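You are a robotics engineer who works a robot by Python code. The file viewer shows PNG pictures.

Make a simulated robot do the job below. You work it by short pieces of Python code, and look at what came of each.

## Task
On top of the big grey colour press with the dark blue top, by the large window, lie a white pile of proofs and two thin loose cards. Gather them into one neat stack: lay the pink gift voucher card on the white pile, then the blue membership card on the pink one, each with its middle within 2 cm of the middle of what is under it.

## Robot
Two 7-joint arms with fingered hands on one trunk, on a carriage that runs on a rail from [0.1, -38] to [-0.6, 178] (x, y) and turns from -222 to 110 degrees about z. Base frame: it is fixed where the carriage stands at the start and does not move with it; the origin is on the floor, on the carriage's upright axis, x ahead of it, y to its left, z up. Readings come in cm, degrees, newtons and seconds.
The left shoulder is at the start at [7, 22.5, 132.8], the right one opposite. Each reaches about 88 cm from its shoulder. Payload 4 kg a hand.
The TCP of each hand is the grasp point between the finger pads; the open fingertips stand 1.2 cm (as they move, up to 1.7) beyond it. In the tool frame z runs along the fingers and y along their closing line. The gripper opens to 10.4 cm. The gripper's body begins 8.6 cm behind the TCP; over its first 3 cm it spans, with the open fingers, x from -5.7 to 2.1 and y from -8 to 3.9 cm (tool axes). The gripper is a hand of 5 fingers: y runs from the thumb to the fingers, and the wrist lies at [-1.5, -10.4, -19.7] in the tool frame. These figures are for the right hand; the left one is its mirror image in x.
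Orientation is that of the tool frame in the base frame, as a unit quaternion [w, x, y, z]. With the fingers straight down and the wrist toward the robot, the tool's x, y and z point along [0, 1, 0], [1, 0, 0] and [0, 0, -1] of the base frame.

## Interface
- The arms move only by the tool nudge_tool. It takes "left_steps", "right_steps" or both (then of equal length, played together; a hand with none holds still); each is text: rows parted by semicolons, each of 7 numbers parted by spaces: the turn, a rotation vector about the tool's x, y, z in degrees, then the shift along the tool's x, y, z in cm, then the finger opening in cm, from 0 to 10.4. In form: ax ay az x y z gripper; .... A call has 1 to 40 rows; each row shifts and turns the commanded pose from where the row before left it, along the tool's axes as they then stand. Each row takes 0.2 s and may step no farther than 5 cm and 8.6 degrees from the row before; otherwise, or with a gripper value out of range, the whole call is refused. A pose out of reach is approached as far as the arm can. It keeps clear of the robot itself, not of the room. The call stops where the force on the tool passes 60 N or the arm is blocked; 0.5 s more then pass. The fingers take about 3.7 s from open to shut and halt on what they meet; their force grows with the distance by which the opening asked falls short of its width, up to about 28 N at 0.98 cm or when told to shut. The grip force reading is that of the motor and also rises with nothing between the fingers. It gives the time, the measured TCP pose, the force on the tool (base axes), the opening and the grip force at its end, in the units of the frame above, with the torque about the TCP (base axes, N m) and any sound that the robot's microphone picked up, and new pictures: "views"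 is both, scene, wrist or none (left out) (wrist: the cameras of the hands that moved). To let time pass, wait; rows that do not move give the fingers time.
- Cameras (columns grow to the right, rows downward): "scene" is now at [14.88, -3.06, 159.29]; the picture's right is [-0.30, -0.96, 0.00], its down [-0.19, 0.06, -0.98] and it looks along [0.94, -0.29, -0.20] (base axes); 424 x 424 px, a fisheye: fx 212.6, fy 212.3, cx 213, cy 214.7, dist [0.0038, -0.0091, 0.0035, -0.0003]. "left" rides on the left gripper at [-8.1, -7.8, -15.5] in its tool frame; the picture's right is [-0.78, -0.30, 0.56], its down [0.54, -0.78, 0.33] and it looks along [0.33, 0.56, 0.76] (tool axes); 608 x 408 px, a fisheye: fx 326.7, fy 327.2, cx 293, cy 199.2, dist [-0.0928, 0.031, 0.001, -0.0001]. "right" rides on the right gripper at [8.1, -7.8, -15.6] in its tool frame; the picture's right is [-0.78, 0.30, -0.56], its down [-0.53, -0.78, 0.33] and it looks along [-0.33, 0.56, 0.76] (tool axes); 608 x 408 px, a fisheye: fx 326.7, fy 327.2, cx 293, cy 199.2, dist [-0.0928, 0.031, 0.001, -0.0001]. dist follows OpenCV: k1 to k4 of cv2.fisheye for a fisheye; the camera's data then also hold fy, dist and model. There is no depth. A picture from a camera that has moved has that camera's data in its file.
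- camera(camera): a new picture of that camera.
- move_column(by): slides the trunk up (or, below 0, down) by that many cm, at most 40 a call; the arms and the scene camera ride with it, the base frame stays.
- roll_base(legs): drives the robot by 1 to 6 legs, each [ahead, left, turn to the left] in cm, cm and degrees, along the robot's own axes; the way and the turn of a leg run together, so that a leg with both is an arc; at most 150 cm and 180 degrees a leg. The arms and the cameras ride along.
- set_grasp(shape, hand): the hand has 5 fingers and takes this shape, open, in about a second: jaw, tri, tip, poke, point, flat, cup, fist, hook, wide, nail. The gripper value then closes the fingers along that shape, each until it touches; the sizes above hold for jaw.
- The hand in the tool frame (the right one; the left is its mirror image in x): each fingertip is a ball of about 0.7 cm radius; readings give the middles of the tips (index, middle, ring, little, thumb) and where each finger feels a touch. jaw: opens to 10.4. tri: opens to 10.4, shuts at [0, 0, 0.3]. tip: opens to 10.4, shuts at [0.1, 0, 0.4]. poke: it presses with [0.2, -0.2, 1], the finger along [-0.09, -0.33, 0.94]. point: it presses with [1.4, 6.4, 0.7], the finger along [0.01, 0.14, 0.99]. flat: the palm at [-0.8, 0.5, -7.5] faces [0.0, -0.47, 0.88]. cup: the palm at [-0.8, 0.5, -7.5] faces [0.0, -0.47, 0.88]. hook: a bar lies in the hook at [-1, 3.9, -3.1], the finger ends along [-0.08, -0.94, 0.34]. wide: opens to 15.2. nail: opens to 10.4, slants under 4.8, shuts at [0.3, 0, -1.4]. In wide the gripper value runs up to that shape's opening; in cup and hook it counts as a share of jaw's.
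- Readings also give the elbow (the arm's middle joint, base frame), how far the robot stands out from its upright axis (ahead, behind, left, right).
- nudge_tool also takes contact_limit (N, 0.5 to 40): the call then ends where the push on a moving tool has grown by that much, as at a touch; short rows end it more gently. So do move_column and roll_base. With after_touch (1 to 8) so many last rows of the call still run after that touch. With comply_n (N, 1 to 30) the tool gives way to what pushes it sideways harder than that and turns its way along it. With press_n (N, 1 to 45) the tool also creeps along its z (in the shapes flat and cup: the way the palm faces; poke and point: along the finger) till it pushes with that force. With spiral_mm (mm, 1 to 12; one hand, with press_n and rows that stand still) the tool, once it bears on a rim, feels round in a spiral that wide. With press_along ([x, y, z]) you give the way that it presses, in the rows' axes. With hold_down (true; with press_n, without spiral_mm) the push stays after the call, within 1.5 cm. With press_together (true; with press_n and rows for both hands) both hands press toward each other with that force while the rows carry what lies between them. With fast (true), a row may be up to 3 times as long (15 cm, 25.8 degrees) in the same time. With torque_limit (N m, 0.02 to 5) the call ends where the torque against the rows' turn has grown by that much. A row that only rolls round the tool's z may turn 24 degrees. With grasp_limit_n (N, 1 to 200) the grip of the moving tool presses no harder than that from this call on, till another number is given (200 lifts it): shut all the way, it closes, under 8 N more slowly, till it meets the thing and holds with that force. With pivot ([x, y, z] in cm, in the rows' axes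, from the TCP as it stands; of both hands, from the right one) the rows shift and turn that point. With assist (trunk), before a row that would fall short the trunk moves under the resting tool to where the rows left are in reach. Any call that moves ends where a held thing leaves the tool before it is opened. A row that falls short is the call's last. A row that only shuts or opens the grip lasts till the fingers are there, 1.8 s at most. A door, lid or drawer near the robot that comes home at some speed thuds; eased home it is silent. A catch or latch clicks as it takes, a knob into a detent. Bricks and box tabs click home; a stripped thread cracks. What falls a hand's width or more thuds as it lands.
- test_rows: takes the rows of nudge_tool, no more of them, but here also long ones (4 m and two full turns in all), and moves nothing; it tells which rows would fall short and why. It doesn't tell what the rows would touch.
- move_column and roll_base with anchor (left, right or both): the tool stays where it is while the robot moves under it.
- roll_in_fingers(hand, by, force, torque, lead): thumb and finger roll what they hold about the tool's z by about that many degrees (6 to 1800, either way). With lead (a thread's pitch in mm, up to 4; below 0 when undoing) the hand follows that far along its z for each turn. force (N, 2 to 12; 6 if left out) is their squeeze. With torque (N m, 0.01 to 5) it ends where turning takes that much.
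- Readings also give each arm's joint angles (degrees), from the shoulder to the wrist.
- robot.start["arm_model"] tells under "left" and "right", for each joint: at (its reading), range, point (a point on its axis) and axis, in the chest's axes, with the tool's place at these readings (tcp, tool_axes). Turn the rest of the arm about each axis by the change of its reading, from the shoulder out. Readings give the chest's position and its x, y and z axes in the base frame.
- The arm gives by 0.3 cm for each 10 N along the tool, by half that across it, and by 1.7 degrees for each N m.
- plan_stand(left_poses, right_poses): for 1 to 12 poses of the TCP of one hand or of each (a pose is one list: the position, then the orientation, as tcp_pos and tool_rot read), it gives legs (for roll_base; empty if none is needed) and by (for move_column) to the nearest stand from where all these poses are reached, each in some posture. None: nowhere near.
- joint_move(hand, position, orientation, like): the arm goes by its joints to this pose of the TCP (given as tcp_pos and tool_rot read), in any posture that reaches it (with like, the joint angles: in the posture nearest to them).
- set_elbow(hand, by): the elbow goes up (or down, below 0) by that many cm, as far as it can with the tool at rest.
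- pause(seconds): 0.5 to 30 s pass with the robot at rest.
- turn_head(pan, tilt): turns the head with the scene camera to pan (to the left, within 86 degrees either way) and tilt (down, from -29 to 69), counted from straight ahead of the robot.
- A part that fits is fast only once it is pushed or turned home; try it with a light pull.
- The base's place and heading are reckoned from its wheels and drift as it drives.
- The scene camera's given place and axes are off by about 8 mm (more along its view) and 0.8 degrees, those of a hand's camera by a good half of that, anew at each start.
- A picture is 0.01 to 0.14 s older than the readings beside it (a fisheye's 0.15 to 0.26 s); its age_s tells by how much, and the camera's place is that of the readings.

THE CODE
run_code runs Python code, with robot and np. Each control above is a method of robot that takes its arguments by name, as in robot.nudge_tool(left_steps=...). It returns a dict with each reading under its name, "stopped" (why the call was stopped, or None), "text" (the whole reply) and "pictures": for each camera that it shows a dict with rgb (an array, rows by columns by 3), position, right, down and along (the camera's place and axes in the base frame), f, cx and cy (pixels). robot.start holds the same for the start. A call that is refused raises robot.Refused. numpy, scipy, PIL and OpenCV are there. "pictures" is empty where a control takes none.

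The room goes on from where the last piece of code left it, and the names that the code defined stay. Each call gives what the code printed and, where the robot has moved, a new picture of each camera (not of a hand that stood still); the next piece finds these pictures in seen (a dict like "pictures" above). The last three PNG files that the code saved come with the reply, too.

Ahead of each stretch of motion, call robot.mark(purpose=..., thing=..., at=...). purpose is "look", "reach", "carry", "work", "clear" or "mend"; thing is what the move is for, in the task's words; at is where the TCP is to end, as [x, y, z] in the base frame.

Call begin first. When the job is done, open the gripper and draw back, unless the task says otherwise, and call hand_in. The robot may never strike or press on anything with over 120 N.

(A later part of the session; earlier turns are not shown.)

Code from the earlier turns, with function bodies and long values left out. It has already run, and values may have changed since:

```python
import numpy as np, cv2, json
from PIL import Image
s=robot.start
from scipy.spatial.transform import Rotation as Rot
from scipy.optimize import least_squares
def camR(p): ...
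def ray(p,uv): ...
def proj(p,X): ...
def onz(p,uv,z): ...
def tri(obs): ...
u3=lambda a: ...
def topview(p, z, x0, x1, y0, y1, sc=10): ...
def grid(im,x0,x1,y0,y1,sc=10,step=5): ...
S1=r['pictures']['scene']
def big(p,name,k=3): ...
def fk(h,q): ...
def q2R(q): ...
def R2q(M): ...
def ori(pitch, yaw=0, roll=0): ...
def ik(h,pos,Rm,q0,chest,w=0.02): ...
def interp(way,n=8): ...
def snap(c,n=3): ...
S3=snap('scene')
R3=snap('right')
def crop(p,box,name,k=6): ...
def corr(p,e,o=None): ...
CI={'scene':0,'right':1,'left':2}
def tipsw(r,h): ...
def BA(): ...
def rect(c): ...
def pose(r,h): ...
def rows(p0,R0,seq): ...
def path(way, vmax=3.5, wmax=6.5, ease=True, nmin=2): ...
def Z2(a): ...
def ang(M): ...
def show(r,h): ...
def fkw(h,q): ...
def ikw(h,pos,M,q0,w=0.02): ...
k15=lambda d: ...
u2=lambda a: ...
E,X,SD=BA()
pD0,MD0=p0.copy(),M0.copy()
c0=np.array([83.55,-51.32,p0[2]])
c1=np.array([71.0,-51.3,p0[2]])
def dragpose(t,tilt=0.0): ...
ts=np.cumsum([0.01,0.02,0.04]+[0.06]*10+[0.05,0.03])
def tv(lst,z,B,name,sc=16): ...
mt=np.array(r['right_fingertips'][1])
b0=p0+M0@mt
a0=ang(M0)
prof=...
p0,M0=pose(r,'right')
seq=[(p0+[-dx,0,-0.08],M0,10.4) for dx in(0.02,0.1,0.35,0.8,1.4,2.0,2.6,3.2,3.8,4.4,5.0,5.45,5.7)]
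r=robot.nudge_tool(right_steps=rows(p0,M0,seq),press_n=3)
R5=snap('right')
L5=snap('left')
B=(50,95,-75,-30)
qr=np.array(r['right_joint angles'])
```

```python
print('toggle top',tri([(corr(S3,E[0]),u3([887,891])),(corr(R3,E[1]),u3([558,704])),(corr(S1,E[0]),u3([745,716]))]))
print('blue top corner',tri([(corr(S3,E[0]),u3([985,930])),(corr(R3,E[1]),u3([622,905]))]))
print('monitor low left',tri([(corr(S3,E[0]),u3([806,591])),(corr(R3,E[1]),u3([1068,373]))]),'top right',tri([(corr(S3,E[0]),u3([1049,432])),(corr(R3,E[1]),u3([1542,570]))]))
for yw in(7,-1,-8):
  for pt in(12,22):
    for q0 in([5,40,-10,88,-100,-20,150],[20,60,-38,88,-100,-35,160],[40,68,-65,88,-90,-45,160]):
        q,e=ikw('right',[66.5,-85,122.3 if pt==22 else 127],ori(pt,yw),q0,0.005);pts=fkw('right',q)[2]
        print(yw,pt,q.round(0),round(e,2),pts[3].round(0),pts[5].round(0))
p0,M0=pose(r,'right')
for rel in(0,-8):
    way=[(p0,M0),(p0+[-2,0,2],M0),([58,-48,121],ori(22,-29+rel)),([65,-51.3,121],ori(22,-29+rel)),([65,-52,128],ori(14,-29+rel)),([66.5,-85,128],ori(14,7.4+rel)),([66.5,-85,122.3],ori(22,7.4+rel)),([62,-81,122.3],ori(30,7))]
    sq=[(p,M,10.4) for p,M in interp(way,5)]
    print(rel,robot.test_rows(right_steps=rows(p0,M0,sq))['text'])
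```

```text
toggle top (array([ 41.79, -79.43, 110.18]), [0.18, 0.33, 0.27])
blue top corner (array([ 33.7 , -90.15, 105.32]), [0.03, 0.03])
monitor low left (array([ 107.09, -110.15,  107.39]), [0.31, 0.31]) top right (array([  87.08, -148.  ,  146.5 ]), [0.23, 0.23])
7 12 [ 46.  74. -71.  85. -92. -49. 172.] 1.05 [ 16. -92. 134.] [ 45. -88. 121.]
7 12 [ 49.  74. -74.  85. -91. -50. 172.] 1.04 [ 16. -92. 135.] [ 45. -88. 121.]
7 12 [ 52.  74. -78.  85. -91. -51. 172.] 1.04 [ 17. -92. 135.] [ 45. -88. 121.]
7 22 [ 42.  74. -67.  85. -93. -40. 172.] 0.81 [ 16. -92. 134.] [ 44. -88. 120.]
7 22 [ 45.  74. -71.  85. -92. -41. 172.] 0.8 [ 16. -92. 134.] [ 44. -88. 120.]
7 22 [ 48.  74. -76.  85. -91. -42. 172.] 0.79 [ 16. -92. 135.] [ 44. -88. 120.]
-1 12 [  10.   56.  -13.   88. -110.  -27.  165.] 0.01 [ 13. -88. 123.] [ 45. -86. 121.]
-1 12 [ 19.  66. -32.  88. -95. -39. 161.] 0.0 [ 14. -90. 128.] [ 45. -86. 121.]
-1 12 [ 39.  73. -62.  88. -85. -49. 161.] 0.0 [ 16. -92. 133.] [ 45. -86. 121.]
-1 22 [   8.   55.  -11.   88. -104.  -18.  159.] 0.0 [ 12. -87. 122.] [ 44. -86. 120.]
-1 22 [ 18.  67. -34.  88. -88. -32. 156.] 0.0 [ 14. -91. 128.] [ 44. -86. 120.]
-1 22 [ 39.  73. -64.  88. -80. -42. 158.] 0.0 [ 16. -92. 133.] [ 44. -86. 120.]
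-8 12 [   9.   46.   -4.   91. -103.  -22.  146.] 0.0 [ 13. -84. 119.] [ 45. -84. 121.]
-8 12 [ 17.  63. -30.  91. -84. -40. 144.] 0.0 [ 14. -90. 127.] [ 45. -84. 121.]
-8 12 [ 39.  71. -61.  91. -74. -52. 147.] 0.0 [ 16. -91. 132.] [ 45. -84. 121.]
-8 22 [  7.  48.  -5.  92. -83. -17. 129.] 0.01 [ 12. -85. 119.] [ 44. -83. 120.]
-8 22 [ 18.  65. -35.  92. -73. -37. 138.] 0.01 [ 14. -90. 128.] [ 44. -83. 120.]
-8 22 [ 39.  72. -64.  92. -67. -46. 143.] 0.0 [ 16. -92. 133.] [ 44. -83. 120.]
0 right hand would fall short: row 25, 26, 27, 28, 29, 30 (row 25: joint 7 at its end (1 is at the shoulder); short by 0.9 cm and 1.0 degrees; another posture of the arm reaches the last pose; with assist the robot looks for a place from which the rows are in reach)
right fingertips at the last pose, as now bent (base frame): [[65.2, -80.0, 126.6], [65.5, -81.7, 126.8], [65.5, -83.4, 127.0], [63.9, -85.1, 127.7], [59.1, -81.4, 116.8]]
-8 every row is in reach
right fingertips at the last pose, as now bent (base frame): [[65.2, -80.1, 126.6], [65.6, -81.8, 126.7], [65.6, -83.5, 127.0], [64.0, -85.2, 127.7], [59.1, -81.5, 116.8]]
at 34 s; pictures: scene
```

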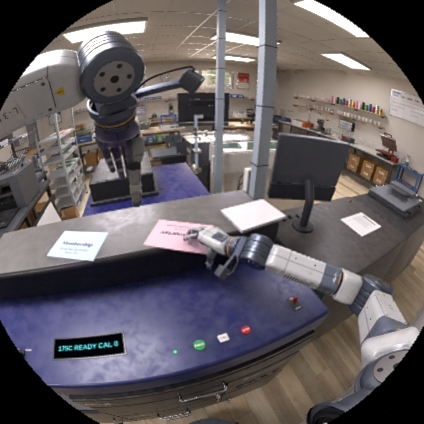

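```python
Sc=corr(S1,E[0]);pS,MS=pose(s,'right')
for nm,uv in dict(tip=[815,608],ip=[803,575],mcp=[787,512],mcpL=[766,508],mid=[778,465],midL=[746,460],base=[775,435],itip=[636,568],idip=[640,550],ipip=[650,515],imcp=[680,440]).items():
    d=ray(Sc,u3(uv))[0];Pw=Sc['position']+d*((-42.3-Sc['position'][1])/d[1]);print(nm,MS.T@(Pw-pS))
def thumbpts(g):
    tip=np.array([0,-0.75-g/2,0.3+0.5*np.sin(np.pi*g/10.4)]);base=np.array([0.4,-3.3,-10.5])
    t=np.linspace(0,1,15)[:,None];return tip*(1-t)+base*t,np.interp(t[:,0],[0,.25,.5,.75,1],[.8,1.1,1.4,2,2.2])
def fingerpts(g):
    z=0.35+0.5*np.sin(np.pi*g/10.4);y=0.7+g/2
    return np.array([[.6,y,z],[-1.1,y,z],[-2.75,y+.1,z-.4],[-4.3,y+.2,z-1.8]]),np.full(4,.8)
def boxd(Pw,c,yaw,half):
    l=np.abs((Pw-c)@Z2(yaw))-half;return np.linalg.norm(np.maximum(l,0),axis=1)+np.minimum(l.max(1),0)
def clear(seq,c,yaw,extra=None):
    for p,M,g in seq:
        o=[]
        for f in(thumbpts,fingerpts):
            a,rad=f(g);Pw=p+a@M.T
            o+=[(boxd(Pw,c,yaw,[7.4,10.5,.03])-rad).min(),(boxd(Pw,[82.5,-25,110.9],0,[15.5,63,10])-rad).min()]
            if extra is not None:o+=[(boxd(Pw,*extra)-rad).min()]
        print(p,ang(M).round(0),round(g,1),np.array(o),'wrist',(p+M@[-1.5,-10.4,-19.7]).round(0))
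cp=np.array([72.0,-50.65,120.92])
MP=ori(20,-34);pin=cp+Z2(-29)@np.array([-7.4+1.5,-3.8,0.15]);TP=pin-MP@[0,-0.05,0.35];print(pin,TP)
p0,M0=pose(r,'right')
way=[(p0,M0,10.4),(p0+[-0.3,-0.1,1.2],M0,10.4),([62.6,-52.6,120.6],ori(44,3),8.5),(TP+[-1.2,0.3,0],ori(28,-22),5.3),(TP,MP,3.4)]
seq=path(way,vmax=0.9,wmax=6.0)
clear(seq,cp,-29)
print(robot.test_rows(right_steps=rows(p0,M0,seq))['text'])
```

```text
tip [ 0.35 -6.28  0.34]
ip [ 0.35 -5.34 -1.42]
mcp [ 0.35 -4.04 -4.82]
mcpL [ 0.34 -2.76 -4.83]
mid [ 0.34 -3.3  -7.36]
midL [ 0.34 -1.36 -7.38]
base [ 0.34 -3.01 -8.99]
itip [0.33 6.02 0.55]
idip [ 0.33  5.72 -0.73]
ipip [ 0.33  5.   -3.17]
imcp [ 0.34  2.97 -8.08]
[ 65.   -51.11 121.07] [ 64.74 -50.94 121.24]
[ 64.55 -54.66 118.58] [57. 29. -0.] 10.4 [ 0.99  5.86 -0.25 -0.2 ] wrist [ 48. -65. 129.]
[ 64.45 -54.71 119.1 ] [57. 29. -0.] 10.4 [1.01 5.97 0.27 0.32] wrist [ 48. -65. 130.]
[ 64.25 -54.73 119.63] [57. 29. -0.] 10.4 [1.05 6.17 0.81 0.86] wrist [ 48. -65. 130.]
[ 63.9  -54.53 119.94] [56. 26. -0.] 10.2 [1.14 6.48 1.14 1.19] wrist [ 47. -65. 130.]
[ 63.46 -54.11 120.16] [53. 21. -0.] 9.9 [1.5  6.79 1.44 1.49] wrist [ 45. -63. 130.]
[ 63.03 -53.57 120.33] [50. 15. -0.] 9.4 [2.25 6.96 1.67 1.72] wrist [ 43. -60. 129.]
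[ 62.71 -53.02 120.47] [47.  8. -0.] 8.9 [3.02 6.91 1.85 1.9 ] wrist [ 42. -57. 128.]
[ 62.6  -52.56 120.62] [44.  3. -0.] 8.5 [3.39 6.62 1.99 2.09] wrist [ 41. -55. 127.]
[ 62.66 -52.1  120.78] [41. -2. -0.] 7.9 [3.45 6.14 2.11 2.25] wrist [ 41. -53. 126.]
[ 62.8  -51.6  120.94] [38. -7. -0.] 7.3 [3.33 5.54 2.19 2.37] wrist [ 41. -50. 125.]
[ 63.   -51.13 121.09] [ 35. -12.  -0.] 6.7 [3.07 4.88 2.22 2.42] wrist [ 41. -48. 124.]
[ 63.25 -50.79 121.19] [ 31. -17.  -0.] 6.0 [2.68 4.19 2.18 2.41] wrist [ 42. -46. 123.]
[ 63.52 -50.64 121.24] [ 28. -22.  -0.] 5.4 [2.24 3.54 2.06 2.3 ] wrist [ 42. -44. 121.]
[ 63.88 -50.67 121.24] [ 25. -26.   0.] 4.6 [1.76 2.84 1.86 2.1 ] wrist [ 43. -42. 120.]
[ 64.32 -50.77 121.24] [ 22. -30.  -0.] 4.0 [1.26 2.16 1.66 1.85] wrist [ 44. -41. 119.]
[ 64.62 -50.89 121.24] [ 21. -33.  -0.] 3.6 [0.97 1.74 1.53 1.68] wrist [ 45. -40. 118.]
[ 64.74 -50.94 121.24] [ 20. -34.   0.] 3.4 [0.87 1.59 1.48 1.61] wrist [ 46. -40. 118.]
every row is in reach
right fingertips at the last pose, as now bent (base frame): [[67.0, -51.7, 125.8], [66.2, -53.2, 126.0], [65.0, -54.4, 126.3], [62.6, -54.6, 126.7], [63.0, -49.9, 115.1]]
at 36 s; pictures: scene
```

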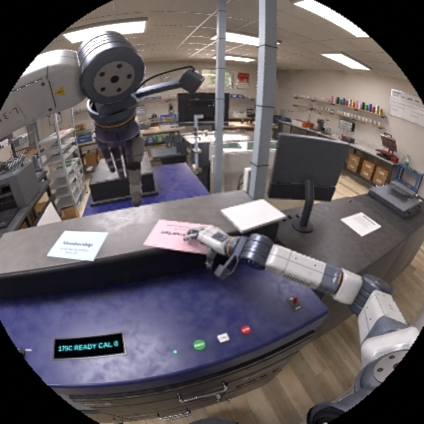

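```python
robot.mark(purpose="reach",thing="pink gift voucher card",at=list(TP))
way=[(p0,M0,10.4),(p0+[-0.45,-0.2,1.3],M0,10.4),([62.3,-52.7,120.7],ori(43.5,3),8.7),(TP+[-1.2,0.3,0.1],ori(27.5,-22),5.7),(TP+[0,0,0.15],ori(19.3,-34),4.0)]
seq=path(way,vmax=0.9,wmax=6.0)
r=robot.nudge_tool(right_steps=rows(p0,M0,seq))
show(r,'right');print(tipsw(r,'right'))
R5=snap('right');L5=snap('left')
tv([('left',L5)],120.96,B,'tv.png',20);big(R5,'r5.png',2)
```

```text
stopped: None
clock: 41.0
right_tcp_pos: [64.73, -51.11, 120.8]
right_tool_rot: [0.508, 0.722, 0.39, 0.261]
right_force: [0.8, 0.5, 0.0]
right_moment: [0.01, 0.02, 0.04]
right_finger_gap: 3.8
right_finger_force: 0.1
right_shape: jaw
right_fingertips: [[0.6, 2.55, 0.45], [-1.0, 2.77, 0.47], [-2.68, 2.81, 0.02], [-4.31, 2.98, -1.23], [0.0, -2.57, 0.3]]
right_joint angles: [26.7, 7.7, -46.8, 90.1, -79.9, -78.9, 78.7]
right_elbow: [23.74, -63.09, 112.62]
right joints allow a turn about the tool's z of: [50.0, -300.0]
chest position: [0.12, -37.62, 142.17]
pitch,yaw,roll [ 20.33 -34.02  -1.11]
[[ 66.17 -51.31 123.02]
 [ 65.36 -52.68 123.25]
 [ 64.08 -53.85 123.48]
 [ 62.26 -54.56 124.1 ]
 [ 64.2  -50.81 118.29]]
at 41 s; pictures: scene, right, tv.png, r5.png
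```

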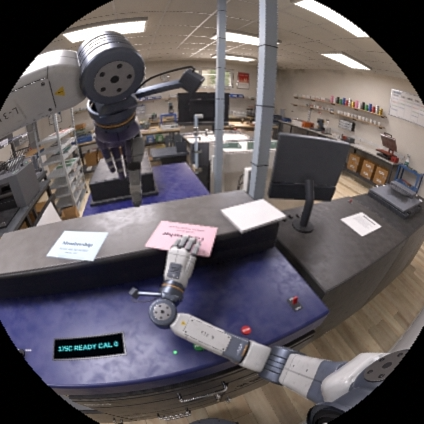

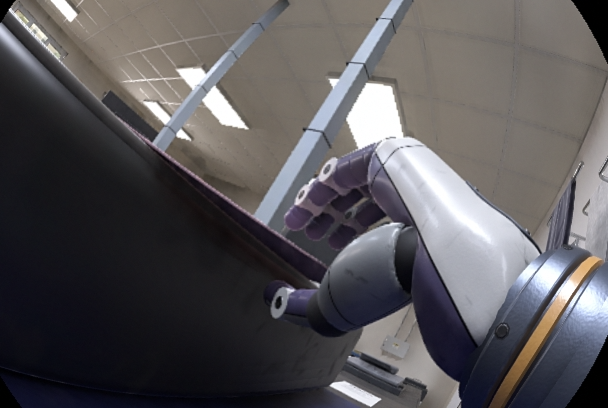

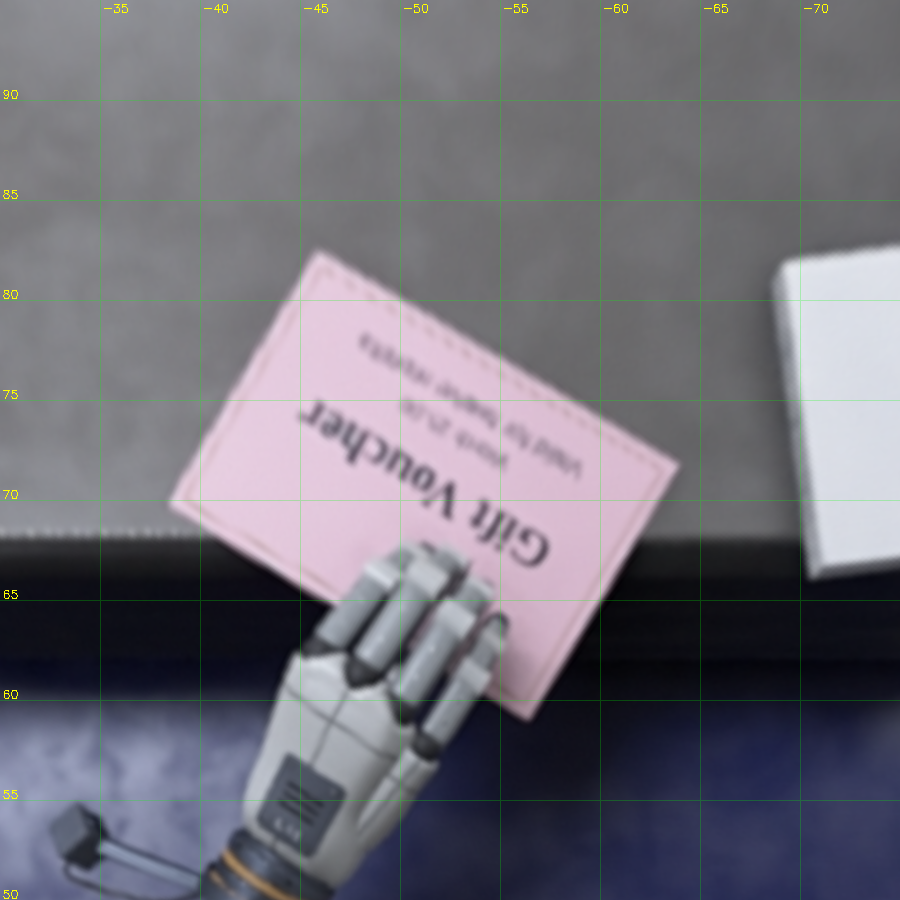

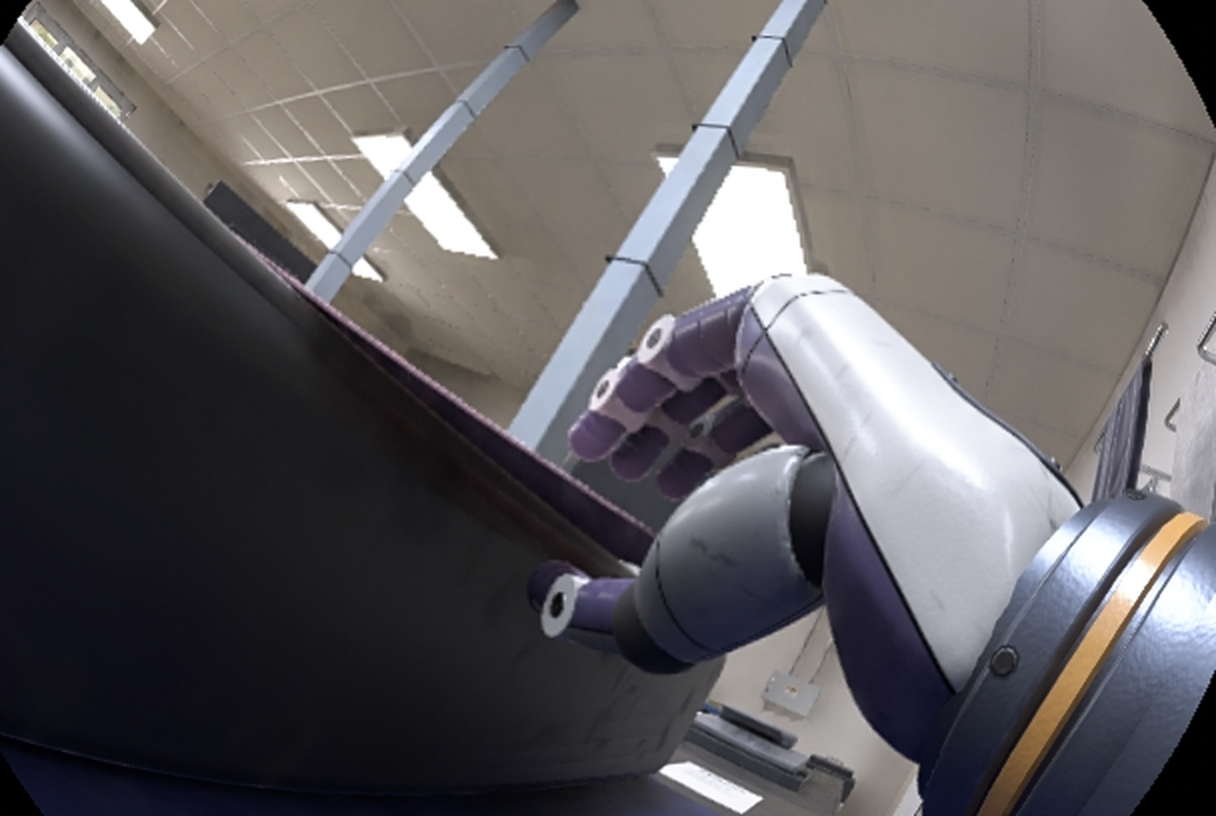

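```python
cp=np.array([70.8,-51.2,120.92])
MP=ori(19,-35.5);pin=cp+Z2(-30.9)@np.array([-7.4+1.6,-2.9,0.15]);TP=pin-MP@[0,-0.05,0.35];print(pin,TP)
robot.mark(purpose="reach",thing="pink gift voucher card",at=list(TP))
p0,M0=pose(r,'right')
seq=path([(p0,M0,4.0),(TP,MP,2.3)],ease=False,nmin=3)+[(TP,MP,0.0),(TP,MP,0.0)]
r=robot.nudge_tool(right_steps=rows(p0,M0,seq),grasp_limit_n=10)
show(r,'right');print(tipsw(r,'right'))
R5=snap('right');L5=snap('left')
tv([('left',L5)],120.96,B,'tv.png',20);big(R5,'r5.png',2)
```

```text
[ 64.33 -50.71 121.07] [ 64.08 -50.53 121.23]
stopped: None
clock: 44.0
right_tcp_pos: [64.02, -50.39, 121.16]
right_tool_rot: [0.517, 0.722, 0.374, 0.266]
right_force: [0.0, -0.8, 1.4]
right_mean force: [0.01, 0.47, 0.75]
right_moment: [-0.08, -0.05, -0.02]
right_finger_gap: 0.0
right_finger_force: 10.2
right_shape: jaw
right_fingertips: [[0.62, 0.47, 0.47], [-1.11, 0.39, 0.34], [-2.77, 0.27, 0.01], [-4.35, 0.25, -1.17], [-0.02, -0.76, 0.32]]
right_touch: [[0.57, 0.0, 0.58], [-1.01, 0.08, 0.44], [-2.78, -0.19, 0.25], -, [0.0, -0.4, -0.15]]
right_joint angles: [26.7, 6.6, -47.5, 89.3, -82.6, -80.8, 79.6]
right_elbow: [23.81, -62.24, 112.44]
right joints allow a turn about the tool's z of: [50.0, -300.0]
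chest position: [0.1, -37.61, 142.17]
pitch,yaw,roll [ 18.87 -35.34  -0.15]
[[ 64.87 -50.23 121.45]
 [ 63.74 -51.55 121.42]
 [ 62.5  -52.71 121.42]
 [ 60.67 -53.34 121.79]
 [ 64.05 -50.44 120.34]]
at 44 s; pictures: scene, right, tv.png, r5.png
```

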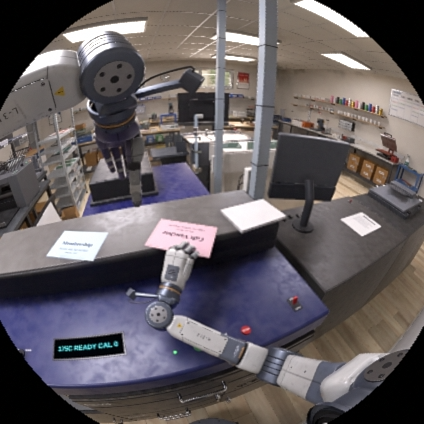

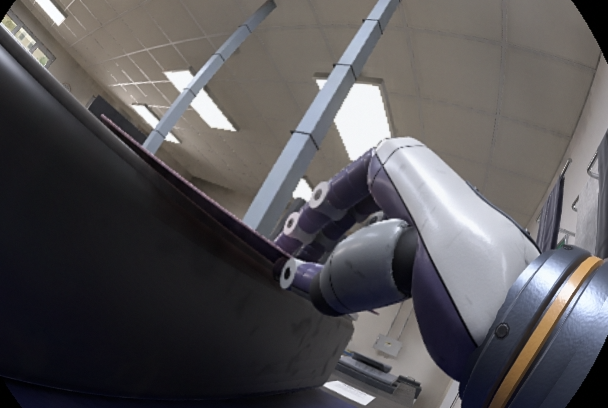

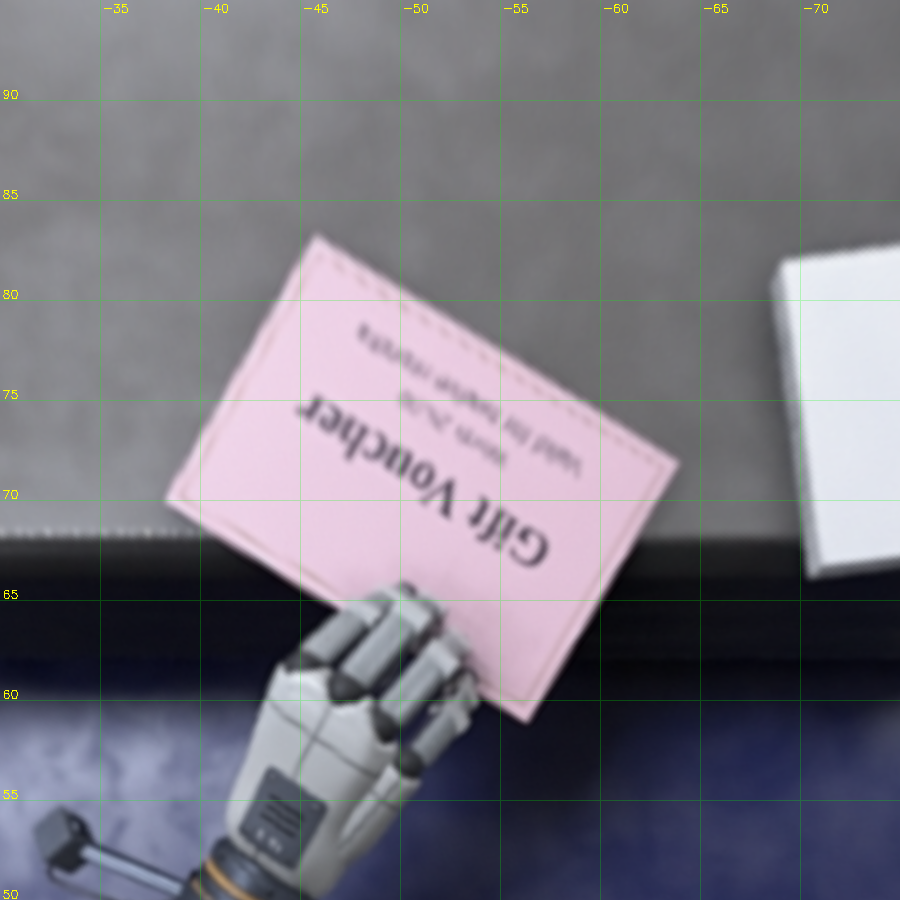

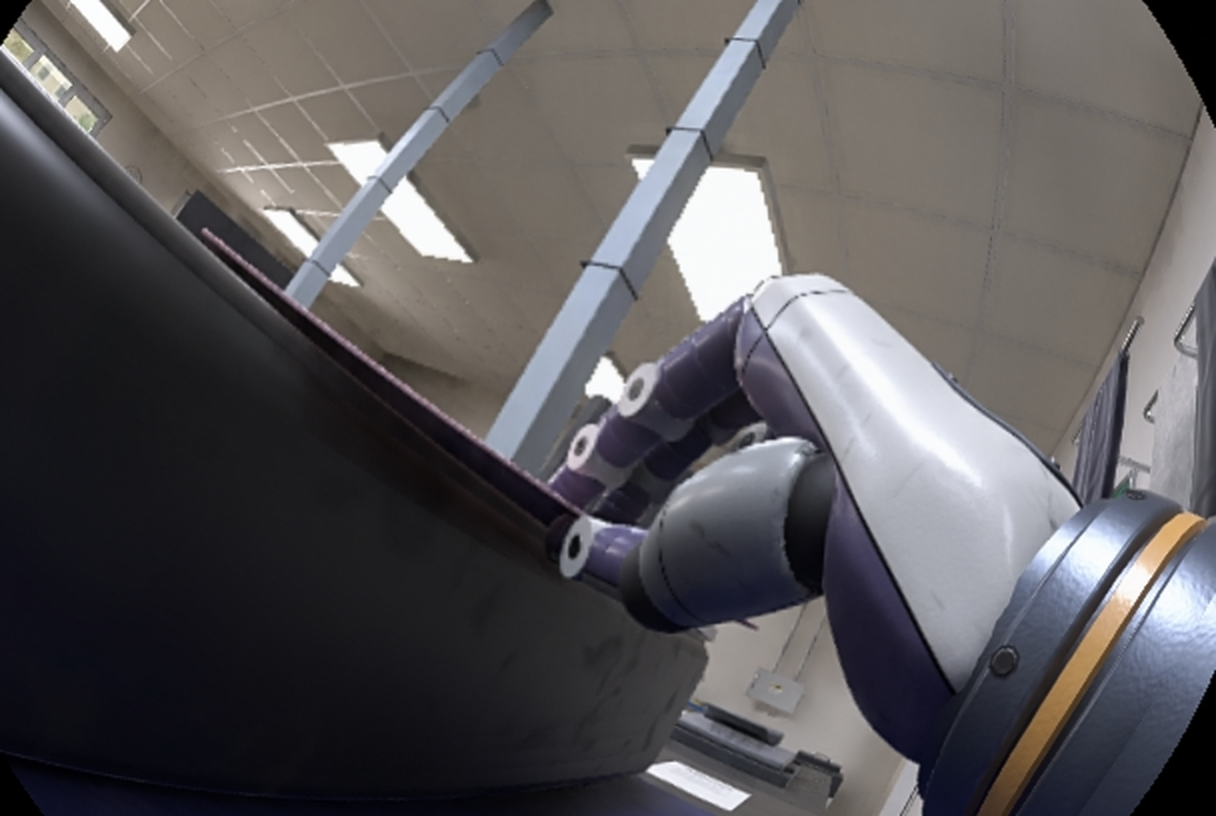

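```python
robot.mark(purpose="carry",thing="pink gift voucher card",at=[66.5,-84,122.3])
p0,M0=pose(r,'right')
seq=[(p0+[0,0,dz],M0,0.0) for dz in(0.3,0.9,1.7,2.6,3.5,4.2,4.5)]
r=robot.nudge_tool(right_steps=rows(p0,M0,seq))
show(r,'right')
R5=snap('right');L5=snap('left');S5=snap('scene')
big(L5,'l5.png',3);big(R5,'r5.png',3)
```

```text
stopped: None
clock: 45.9
right_tcp_pos: [64.21, -50.36, 125.57]
right_tool_rot: [0.516, 0.723, 0.374, 0.267]
right_force: [-0.7, 0.4, -0.8]
right_moment: [-0.02, 0.03, -0.01]
right_finger_gap: 0.0
right_finger_force: 10.0
right_shape: jaw
right_fingertips: [[0.62, 0.47, 0.47], [-1.07, 0.39, 0.29], [-2.71, 0.24, 0.09], [-4.35, 0.25, -1.17], [0.1, -0.69, 0.34]]
right_touch: [[0.7, 0.18, 0.46], [-1.05, -0.29, 0.46], [-2.7, -0.36, 0.13], -, [0.02, -0.13, 0.13]]
right_joint angles: [28.7, 5.8, -45.7, 94.2, -80.2, -79.8, 72.5]
right_elbow: [24.84, -61.73, 113.23]
right joints allow a turn about the tool's z of: [50.0, -300.0]
chest position: [0.12, -37.61, 142.17]
pitch,yaw,roll [ 18.97 -35.29   0.01]
at 46 s; pictures: scene, right, l5.png, r5.png
```

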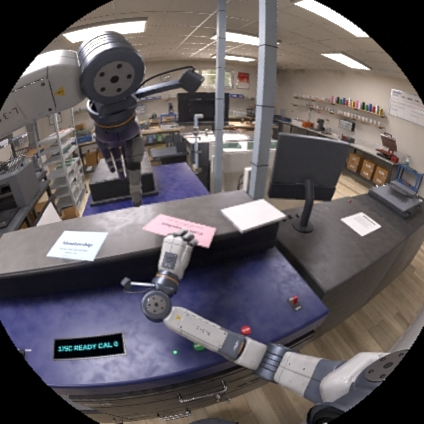

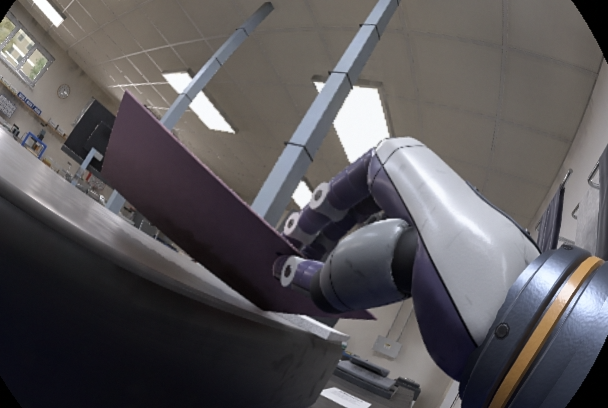

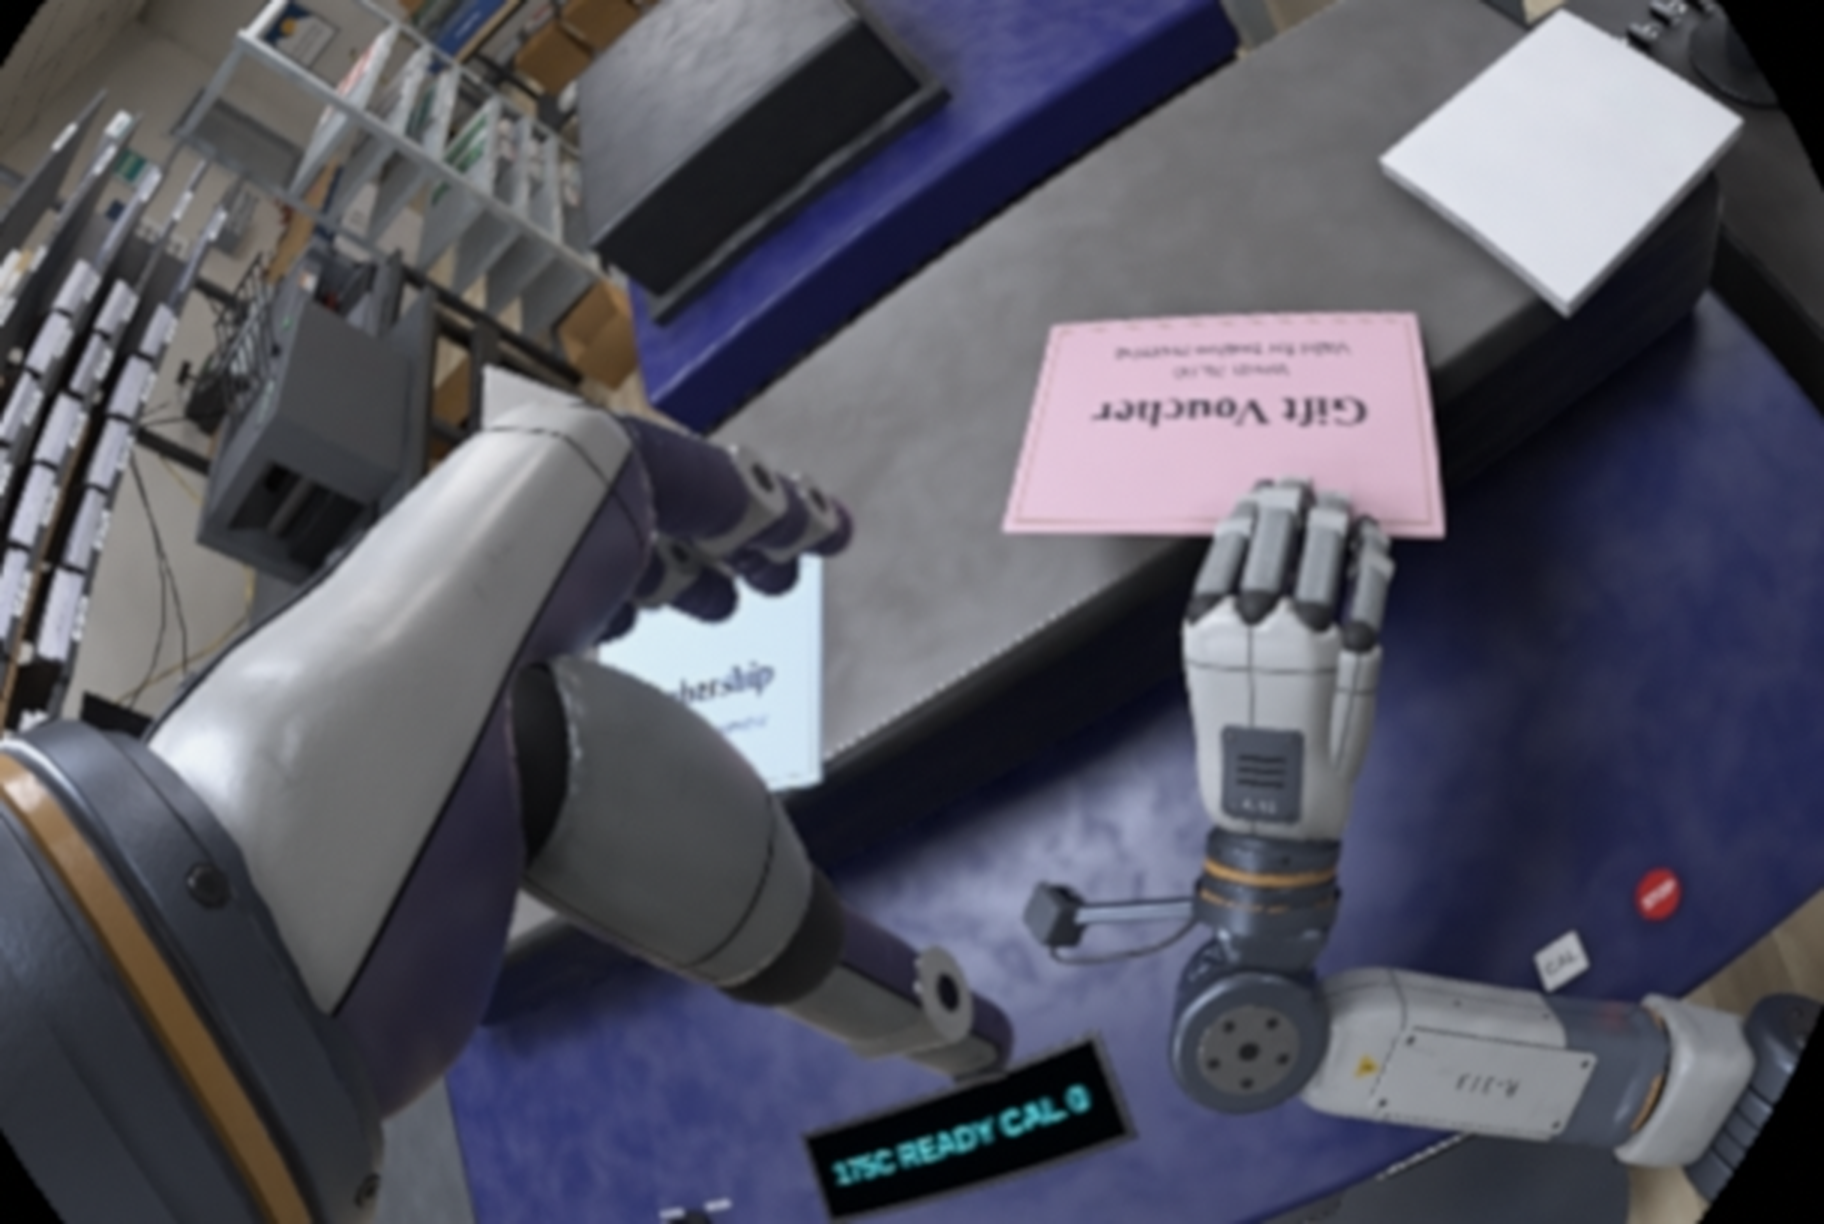

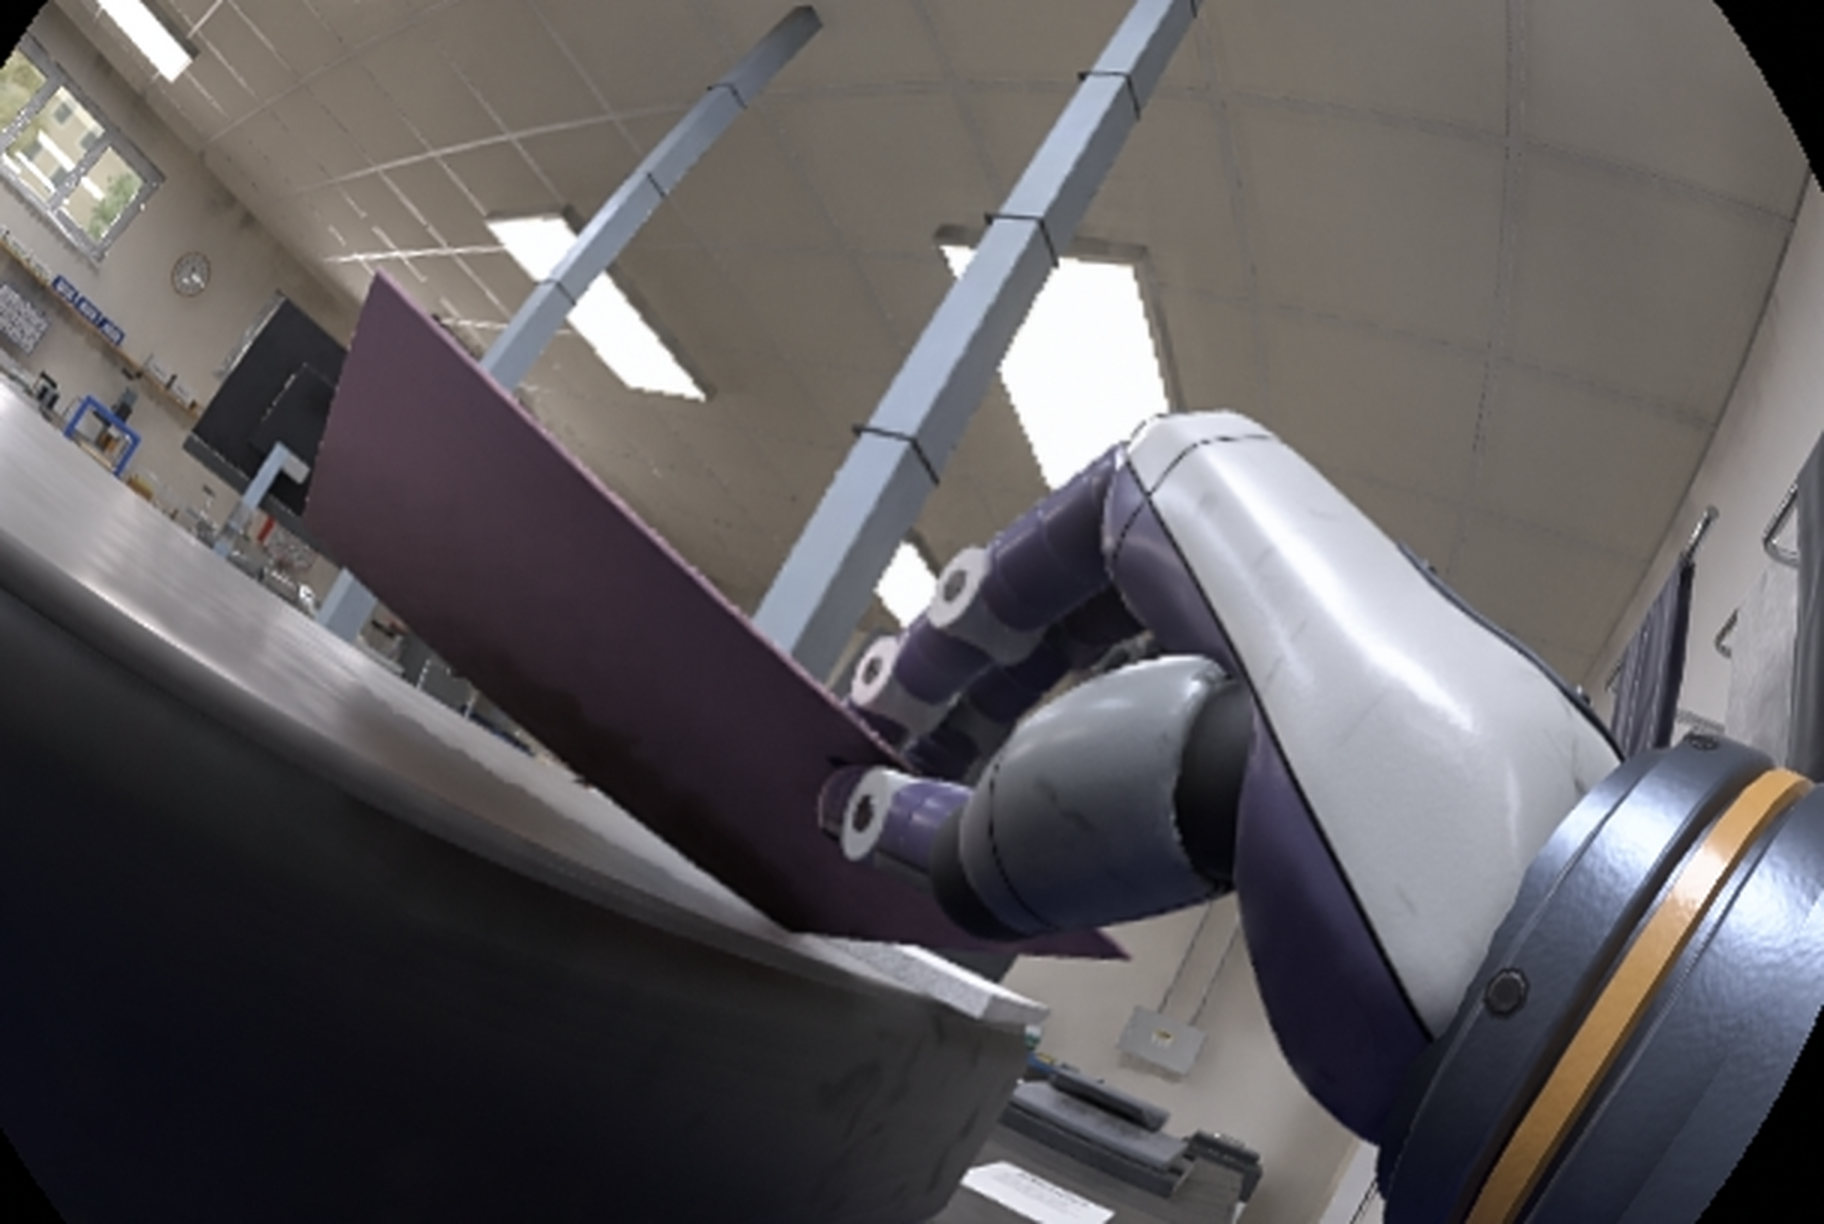

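```python
CO=dict(NL=[-7.4,10.5,0],NR=[-7.4,-10.5,0],FR=[7.4,-10.5,0],FL=[7.4,10.5,0])
def fitcard(obs,c0,yaw0,r=None):
    def f(v):
        M=Rot.from_euler('ZYX',v[3:],degrees=True).as_matrix()
        return np.concatenate([(proj(corr(p,E[CI[c]]),v[:3]+np.array([CO[n] for n in d])@M.T)-u3(list(d.values()))).ravel()/(2.5 if c=='right' else 0.6) for c,p,d in obs])
    o=least_squares(f,np.r_[c0,yaw0,10,0]);v=o.x;M=Rot.from_euler('ZYX',v[3:],degrees=True).as_matrix()
    print('card c',v[:3],'yaw,droop,roll',v[3:],'rms',np.sqrt(np.mean(o.fun**2)).round(2))
    for n in CO: print('  ',n,v[:3]+M@CO[n])
    if r is not None:
        p,Mt=pose(r,'right');ct,Rt=Mt.T@(v[:3]-p),Mt.T@M
        print('in tool',ct,Rot.from_matrix(ori(0)@Rt).as_euler('ZYX',degrees=True),'thumb in card',M.T@(tipsw(r,'right')[4]-v[:3]))
        return ct,Rt
ct,Rt=fitcard([('left',L5,dict(NL=[1003,532],NR=[1446,538],FR=[1418,312],FL=[1051,325])),('right',R5,dict(NL=[378,270],NR=[1133,959],FR=[790,932],FL=[302,516]))],[70.8,-51,123],-31,r)
```

```text
card c [ 70.78 -50.97 124.2 ] yaw,droop,roll [-29.65  13.54   8.75] rms 0.62
   NL [ 69.98 -38.58 127.48]
   NR [ 59.06 -56.25 124.38]
   FR [ 71.57 -63.37 120.91]
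   FL [ 82.49 -45.7  124.02]
in tool [3.29 0.56 5.85] [ 5.5  -5.34  6.91] thumb in card [-5.88 -2.72 -0.38]
at 46 s; pictures: none, as the robot has not moved
```

```python
WC=np.array([74.95,-80.05,122.0]);WY=7.4
def place_pose(ct,Rt,pitch,roll,z,off):
    yw=0
    for _ in range(3):
        M=ori(pitch,yw,roll);v=(M@Rt)[:,1];yw+=WY-np.degrees(np.arctan2(-v[0],v[1]))
    M=ori(pitch,yw,roll)
    pin_t=np.array([0,-0.15,0.3]);pin_c=Rt.T@(pin_t-ct)
    pw=WC+Z2(WY)@np.array([pin_c[0]-off,pin_c[1],0]);pw[2]=z
    return pw-M@pin_t,M
ph,Mh=place_pose(ct,Rt,10,-7,127.3,3.3);print(ph,ang(Mh))
p0,M0=pose(r,'right')
seq=path([(p0,M0,0),(p0+[0,-2.5,3.3],ori(13,-31,-4),0),(p0*0.45+ph*0.55+[0,0,2.8],ori(10,-13,-7),0),(ph,Mh,0)],vmax=2.3,wmax=4)
rw=rows(p0,M0,seq);t=robot.test_rows(right_steps=rw);print(len(seq),t['text'])
if 'every row' in t['text']:
    robot.mark(purpose="carry",thing="pink gift voucher card",at=list(ph*[1,1,0]+[0,0,122.3]))
    r=robot.nudge_tool(right_steps=rw)
    show(r,'right')
    R5=snap('right',1);L5=snap('left',2)
    big(L5,'l5.png',3);big(R5,'r5.png',3)
```

```text
[ 65.93 -83.94 127.5 ] [10.    2.58 -7.  ]
19 every row is in reach
right fingertips at the last pose, as now bent (base frame): [[66.2, -83.3, 127.9], [66.2, -85.0, 128.1], [66.0, -86.6, 128.1], [64.8, -88.2, 128.5], [66.0, -84.0, 126.8]]
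stopped: None
clock: 50.1
right_tcp_pos: [65.76, -84.16, 127.59]
right_tool_rot: [0.477, 0.502, 0.579, 0.431]
right_force: [0.3, -0.2, -0.2]
right_moment: [0.01, -0.02, 0.0]
right_finger_gap: 0.0
right_finger_force: 9.9
right_shape: jaw
right_fingertips: [[0.71, 0.52, 0.53], [-1.02, 0.3, 0.28], [-2.72, 0.08, -0.04], [-4.35, 0.25, -1.17], [0.0, -0.73, 0.18]]
right_touch: [[0.52, 0.09, 0.45], [-0.97, -0.18, 0.28], [-2.52, -0.44, 0.01], -, [-0.12, -0.17, 0.27]]
right_joint angles: [19.9, 67.9, -35.6, 86.7, -104.3, -41.5, 165.6]
right_elbow: [13.96, -90.92, 129.71]
right joints allow a turn about the tool's z of: [240.0, -70.0]
chest position: [0.15, -37.61, 142.13]
pitch,yaw,roll [10.09  2.39 -6.87]
at 50 s; pictures: scene, right, l5.png, r5.png
```

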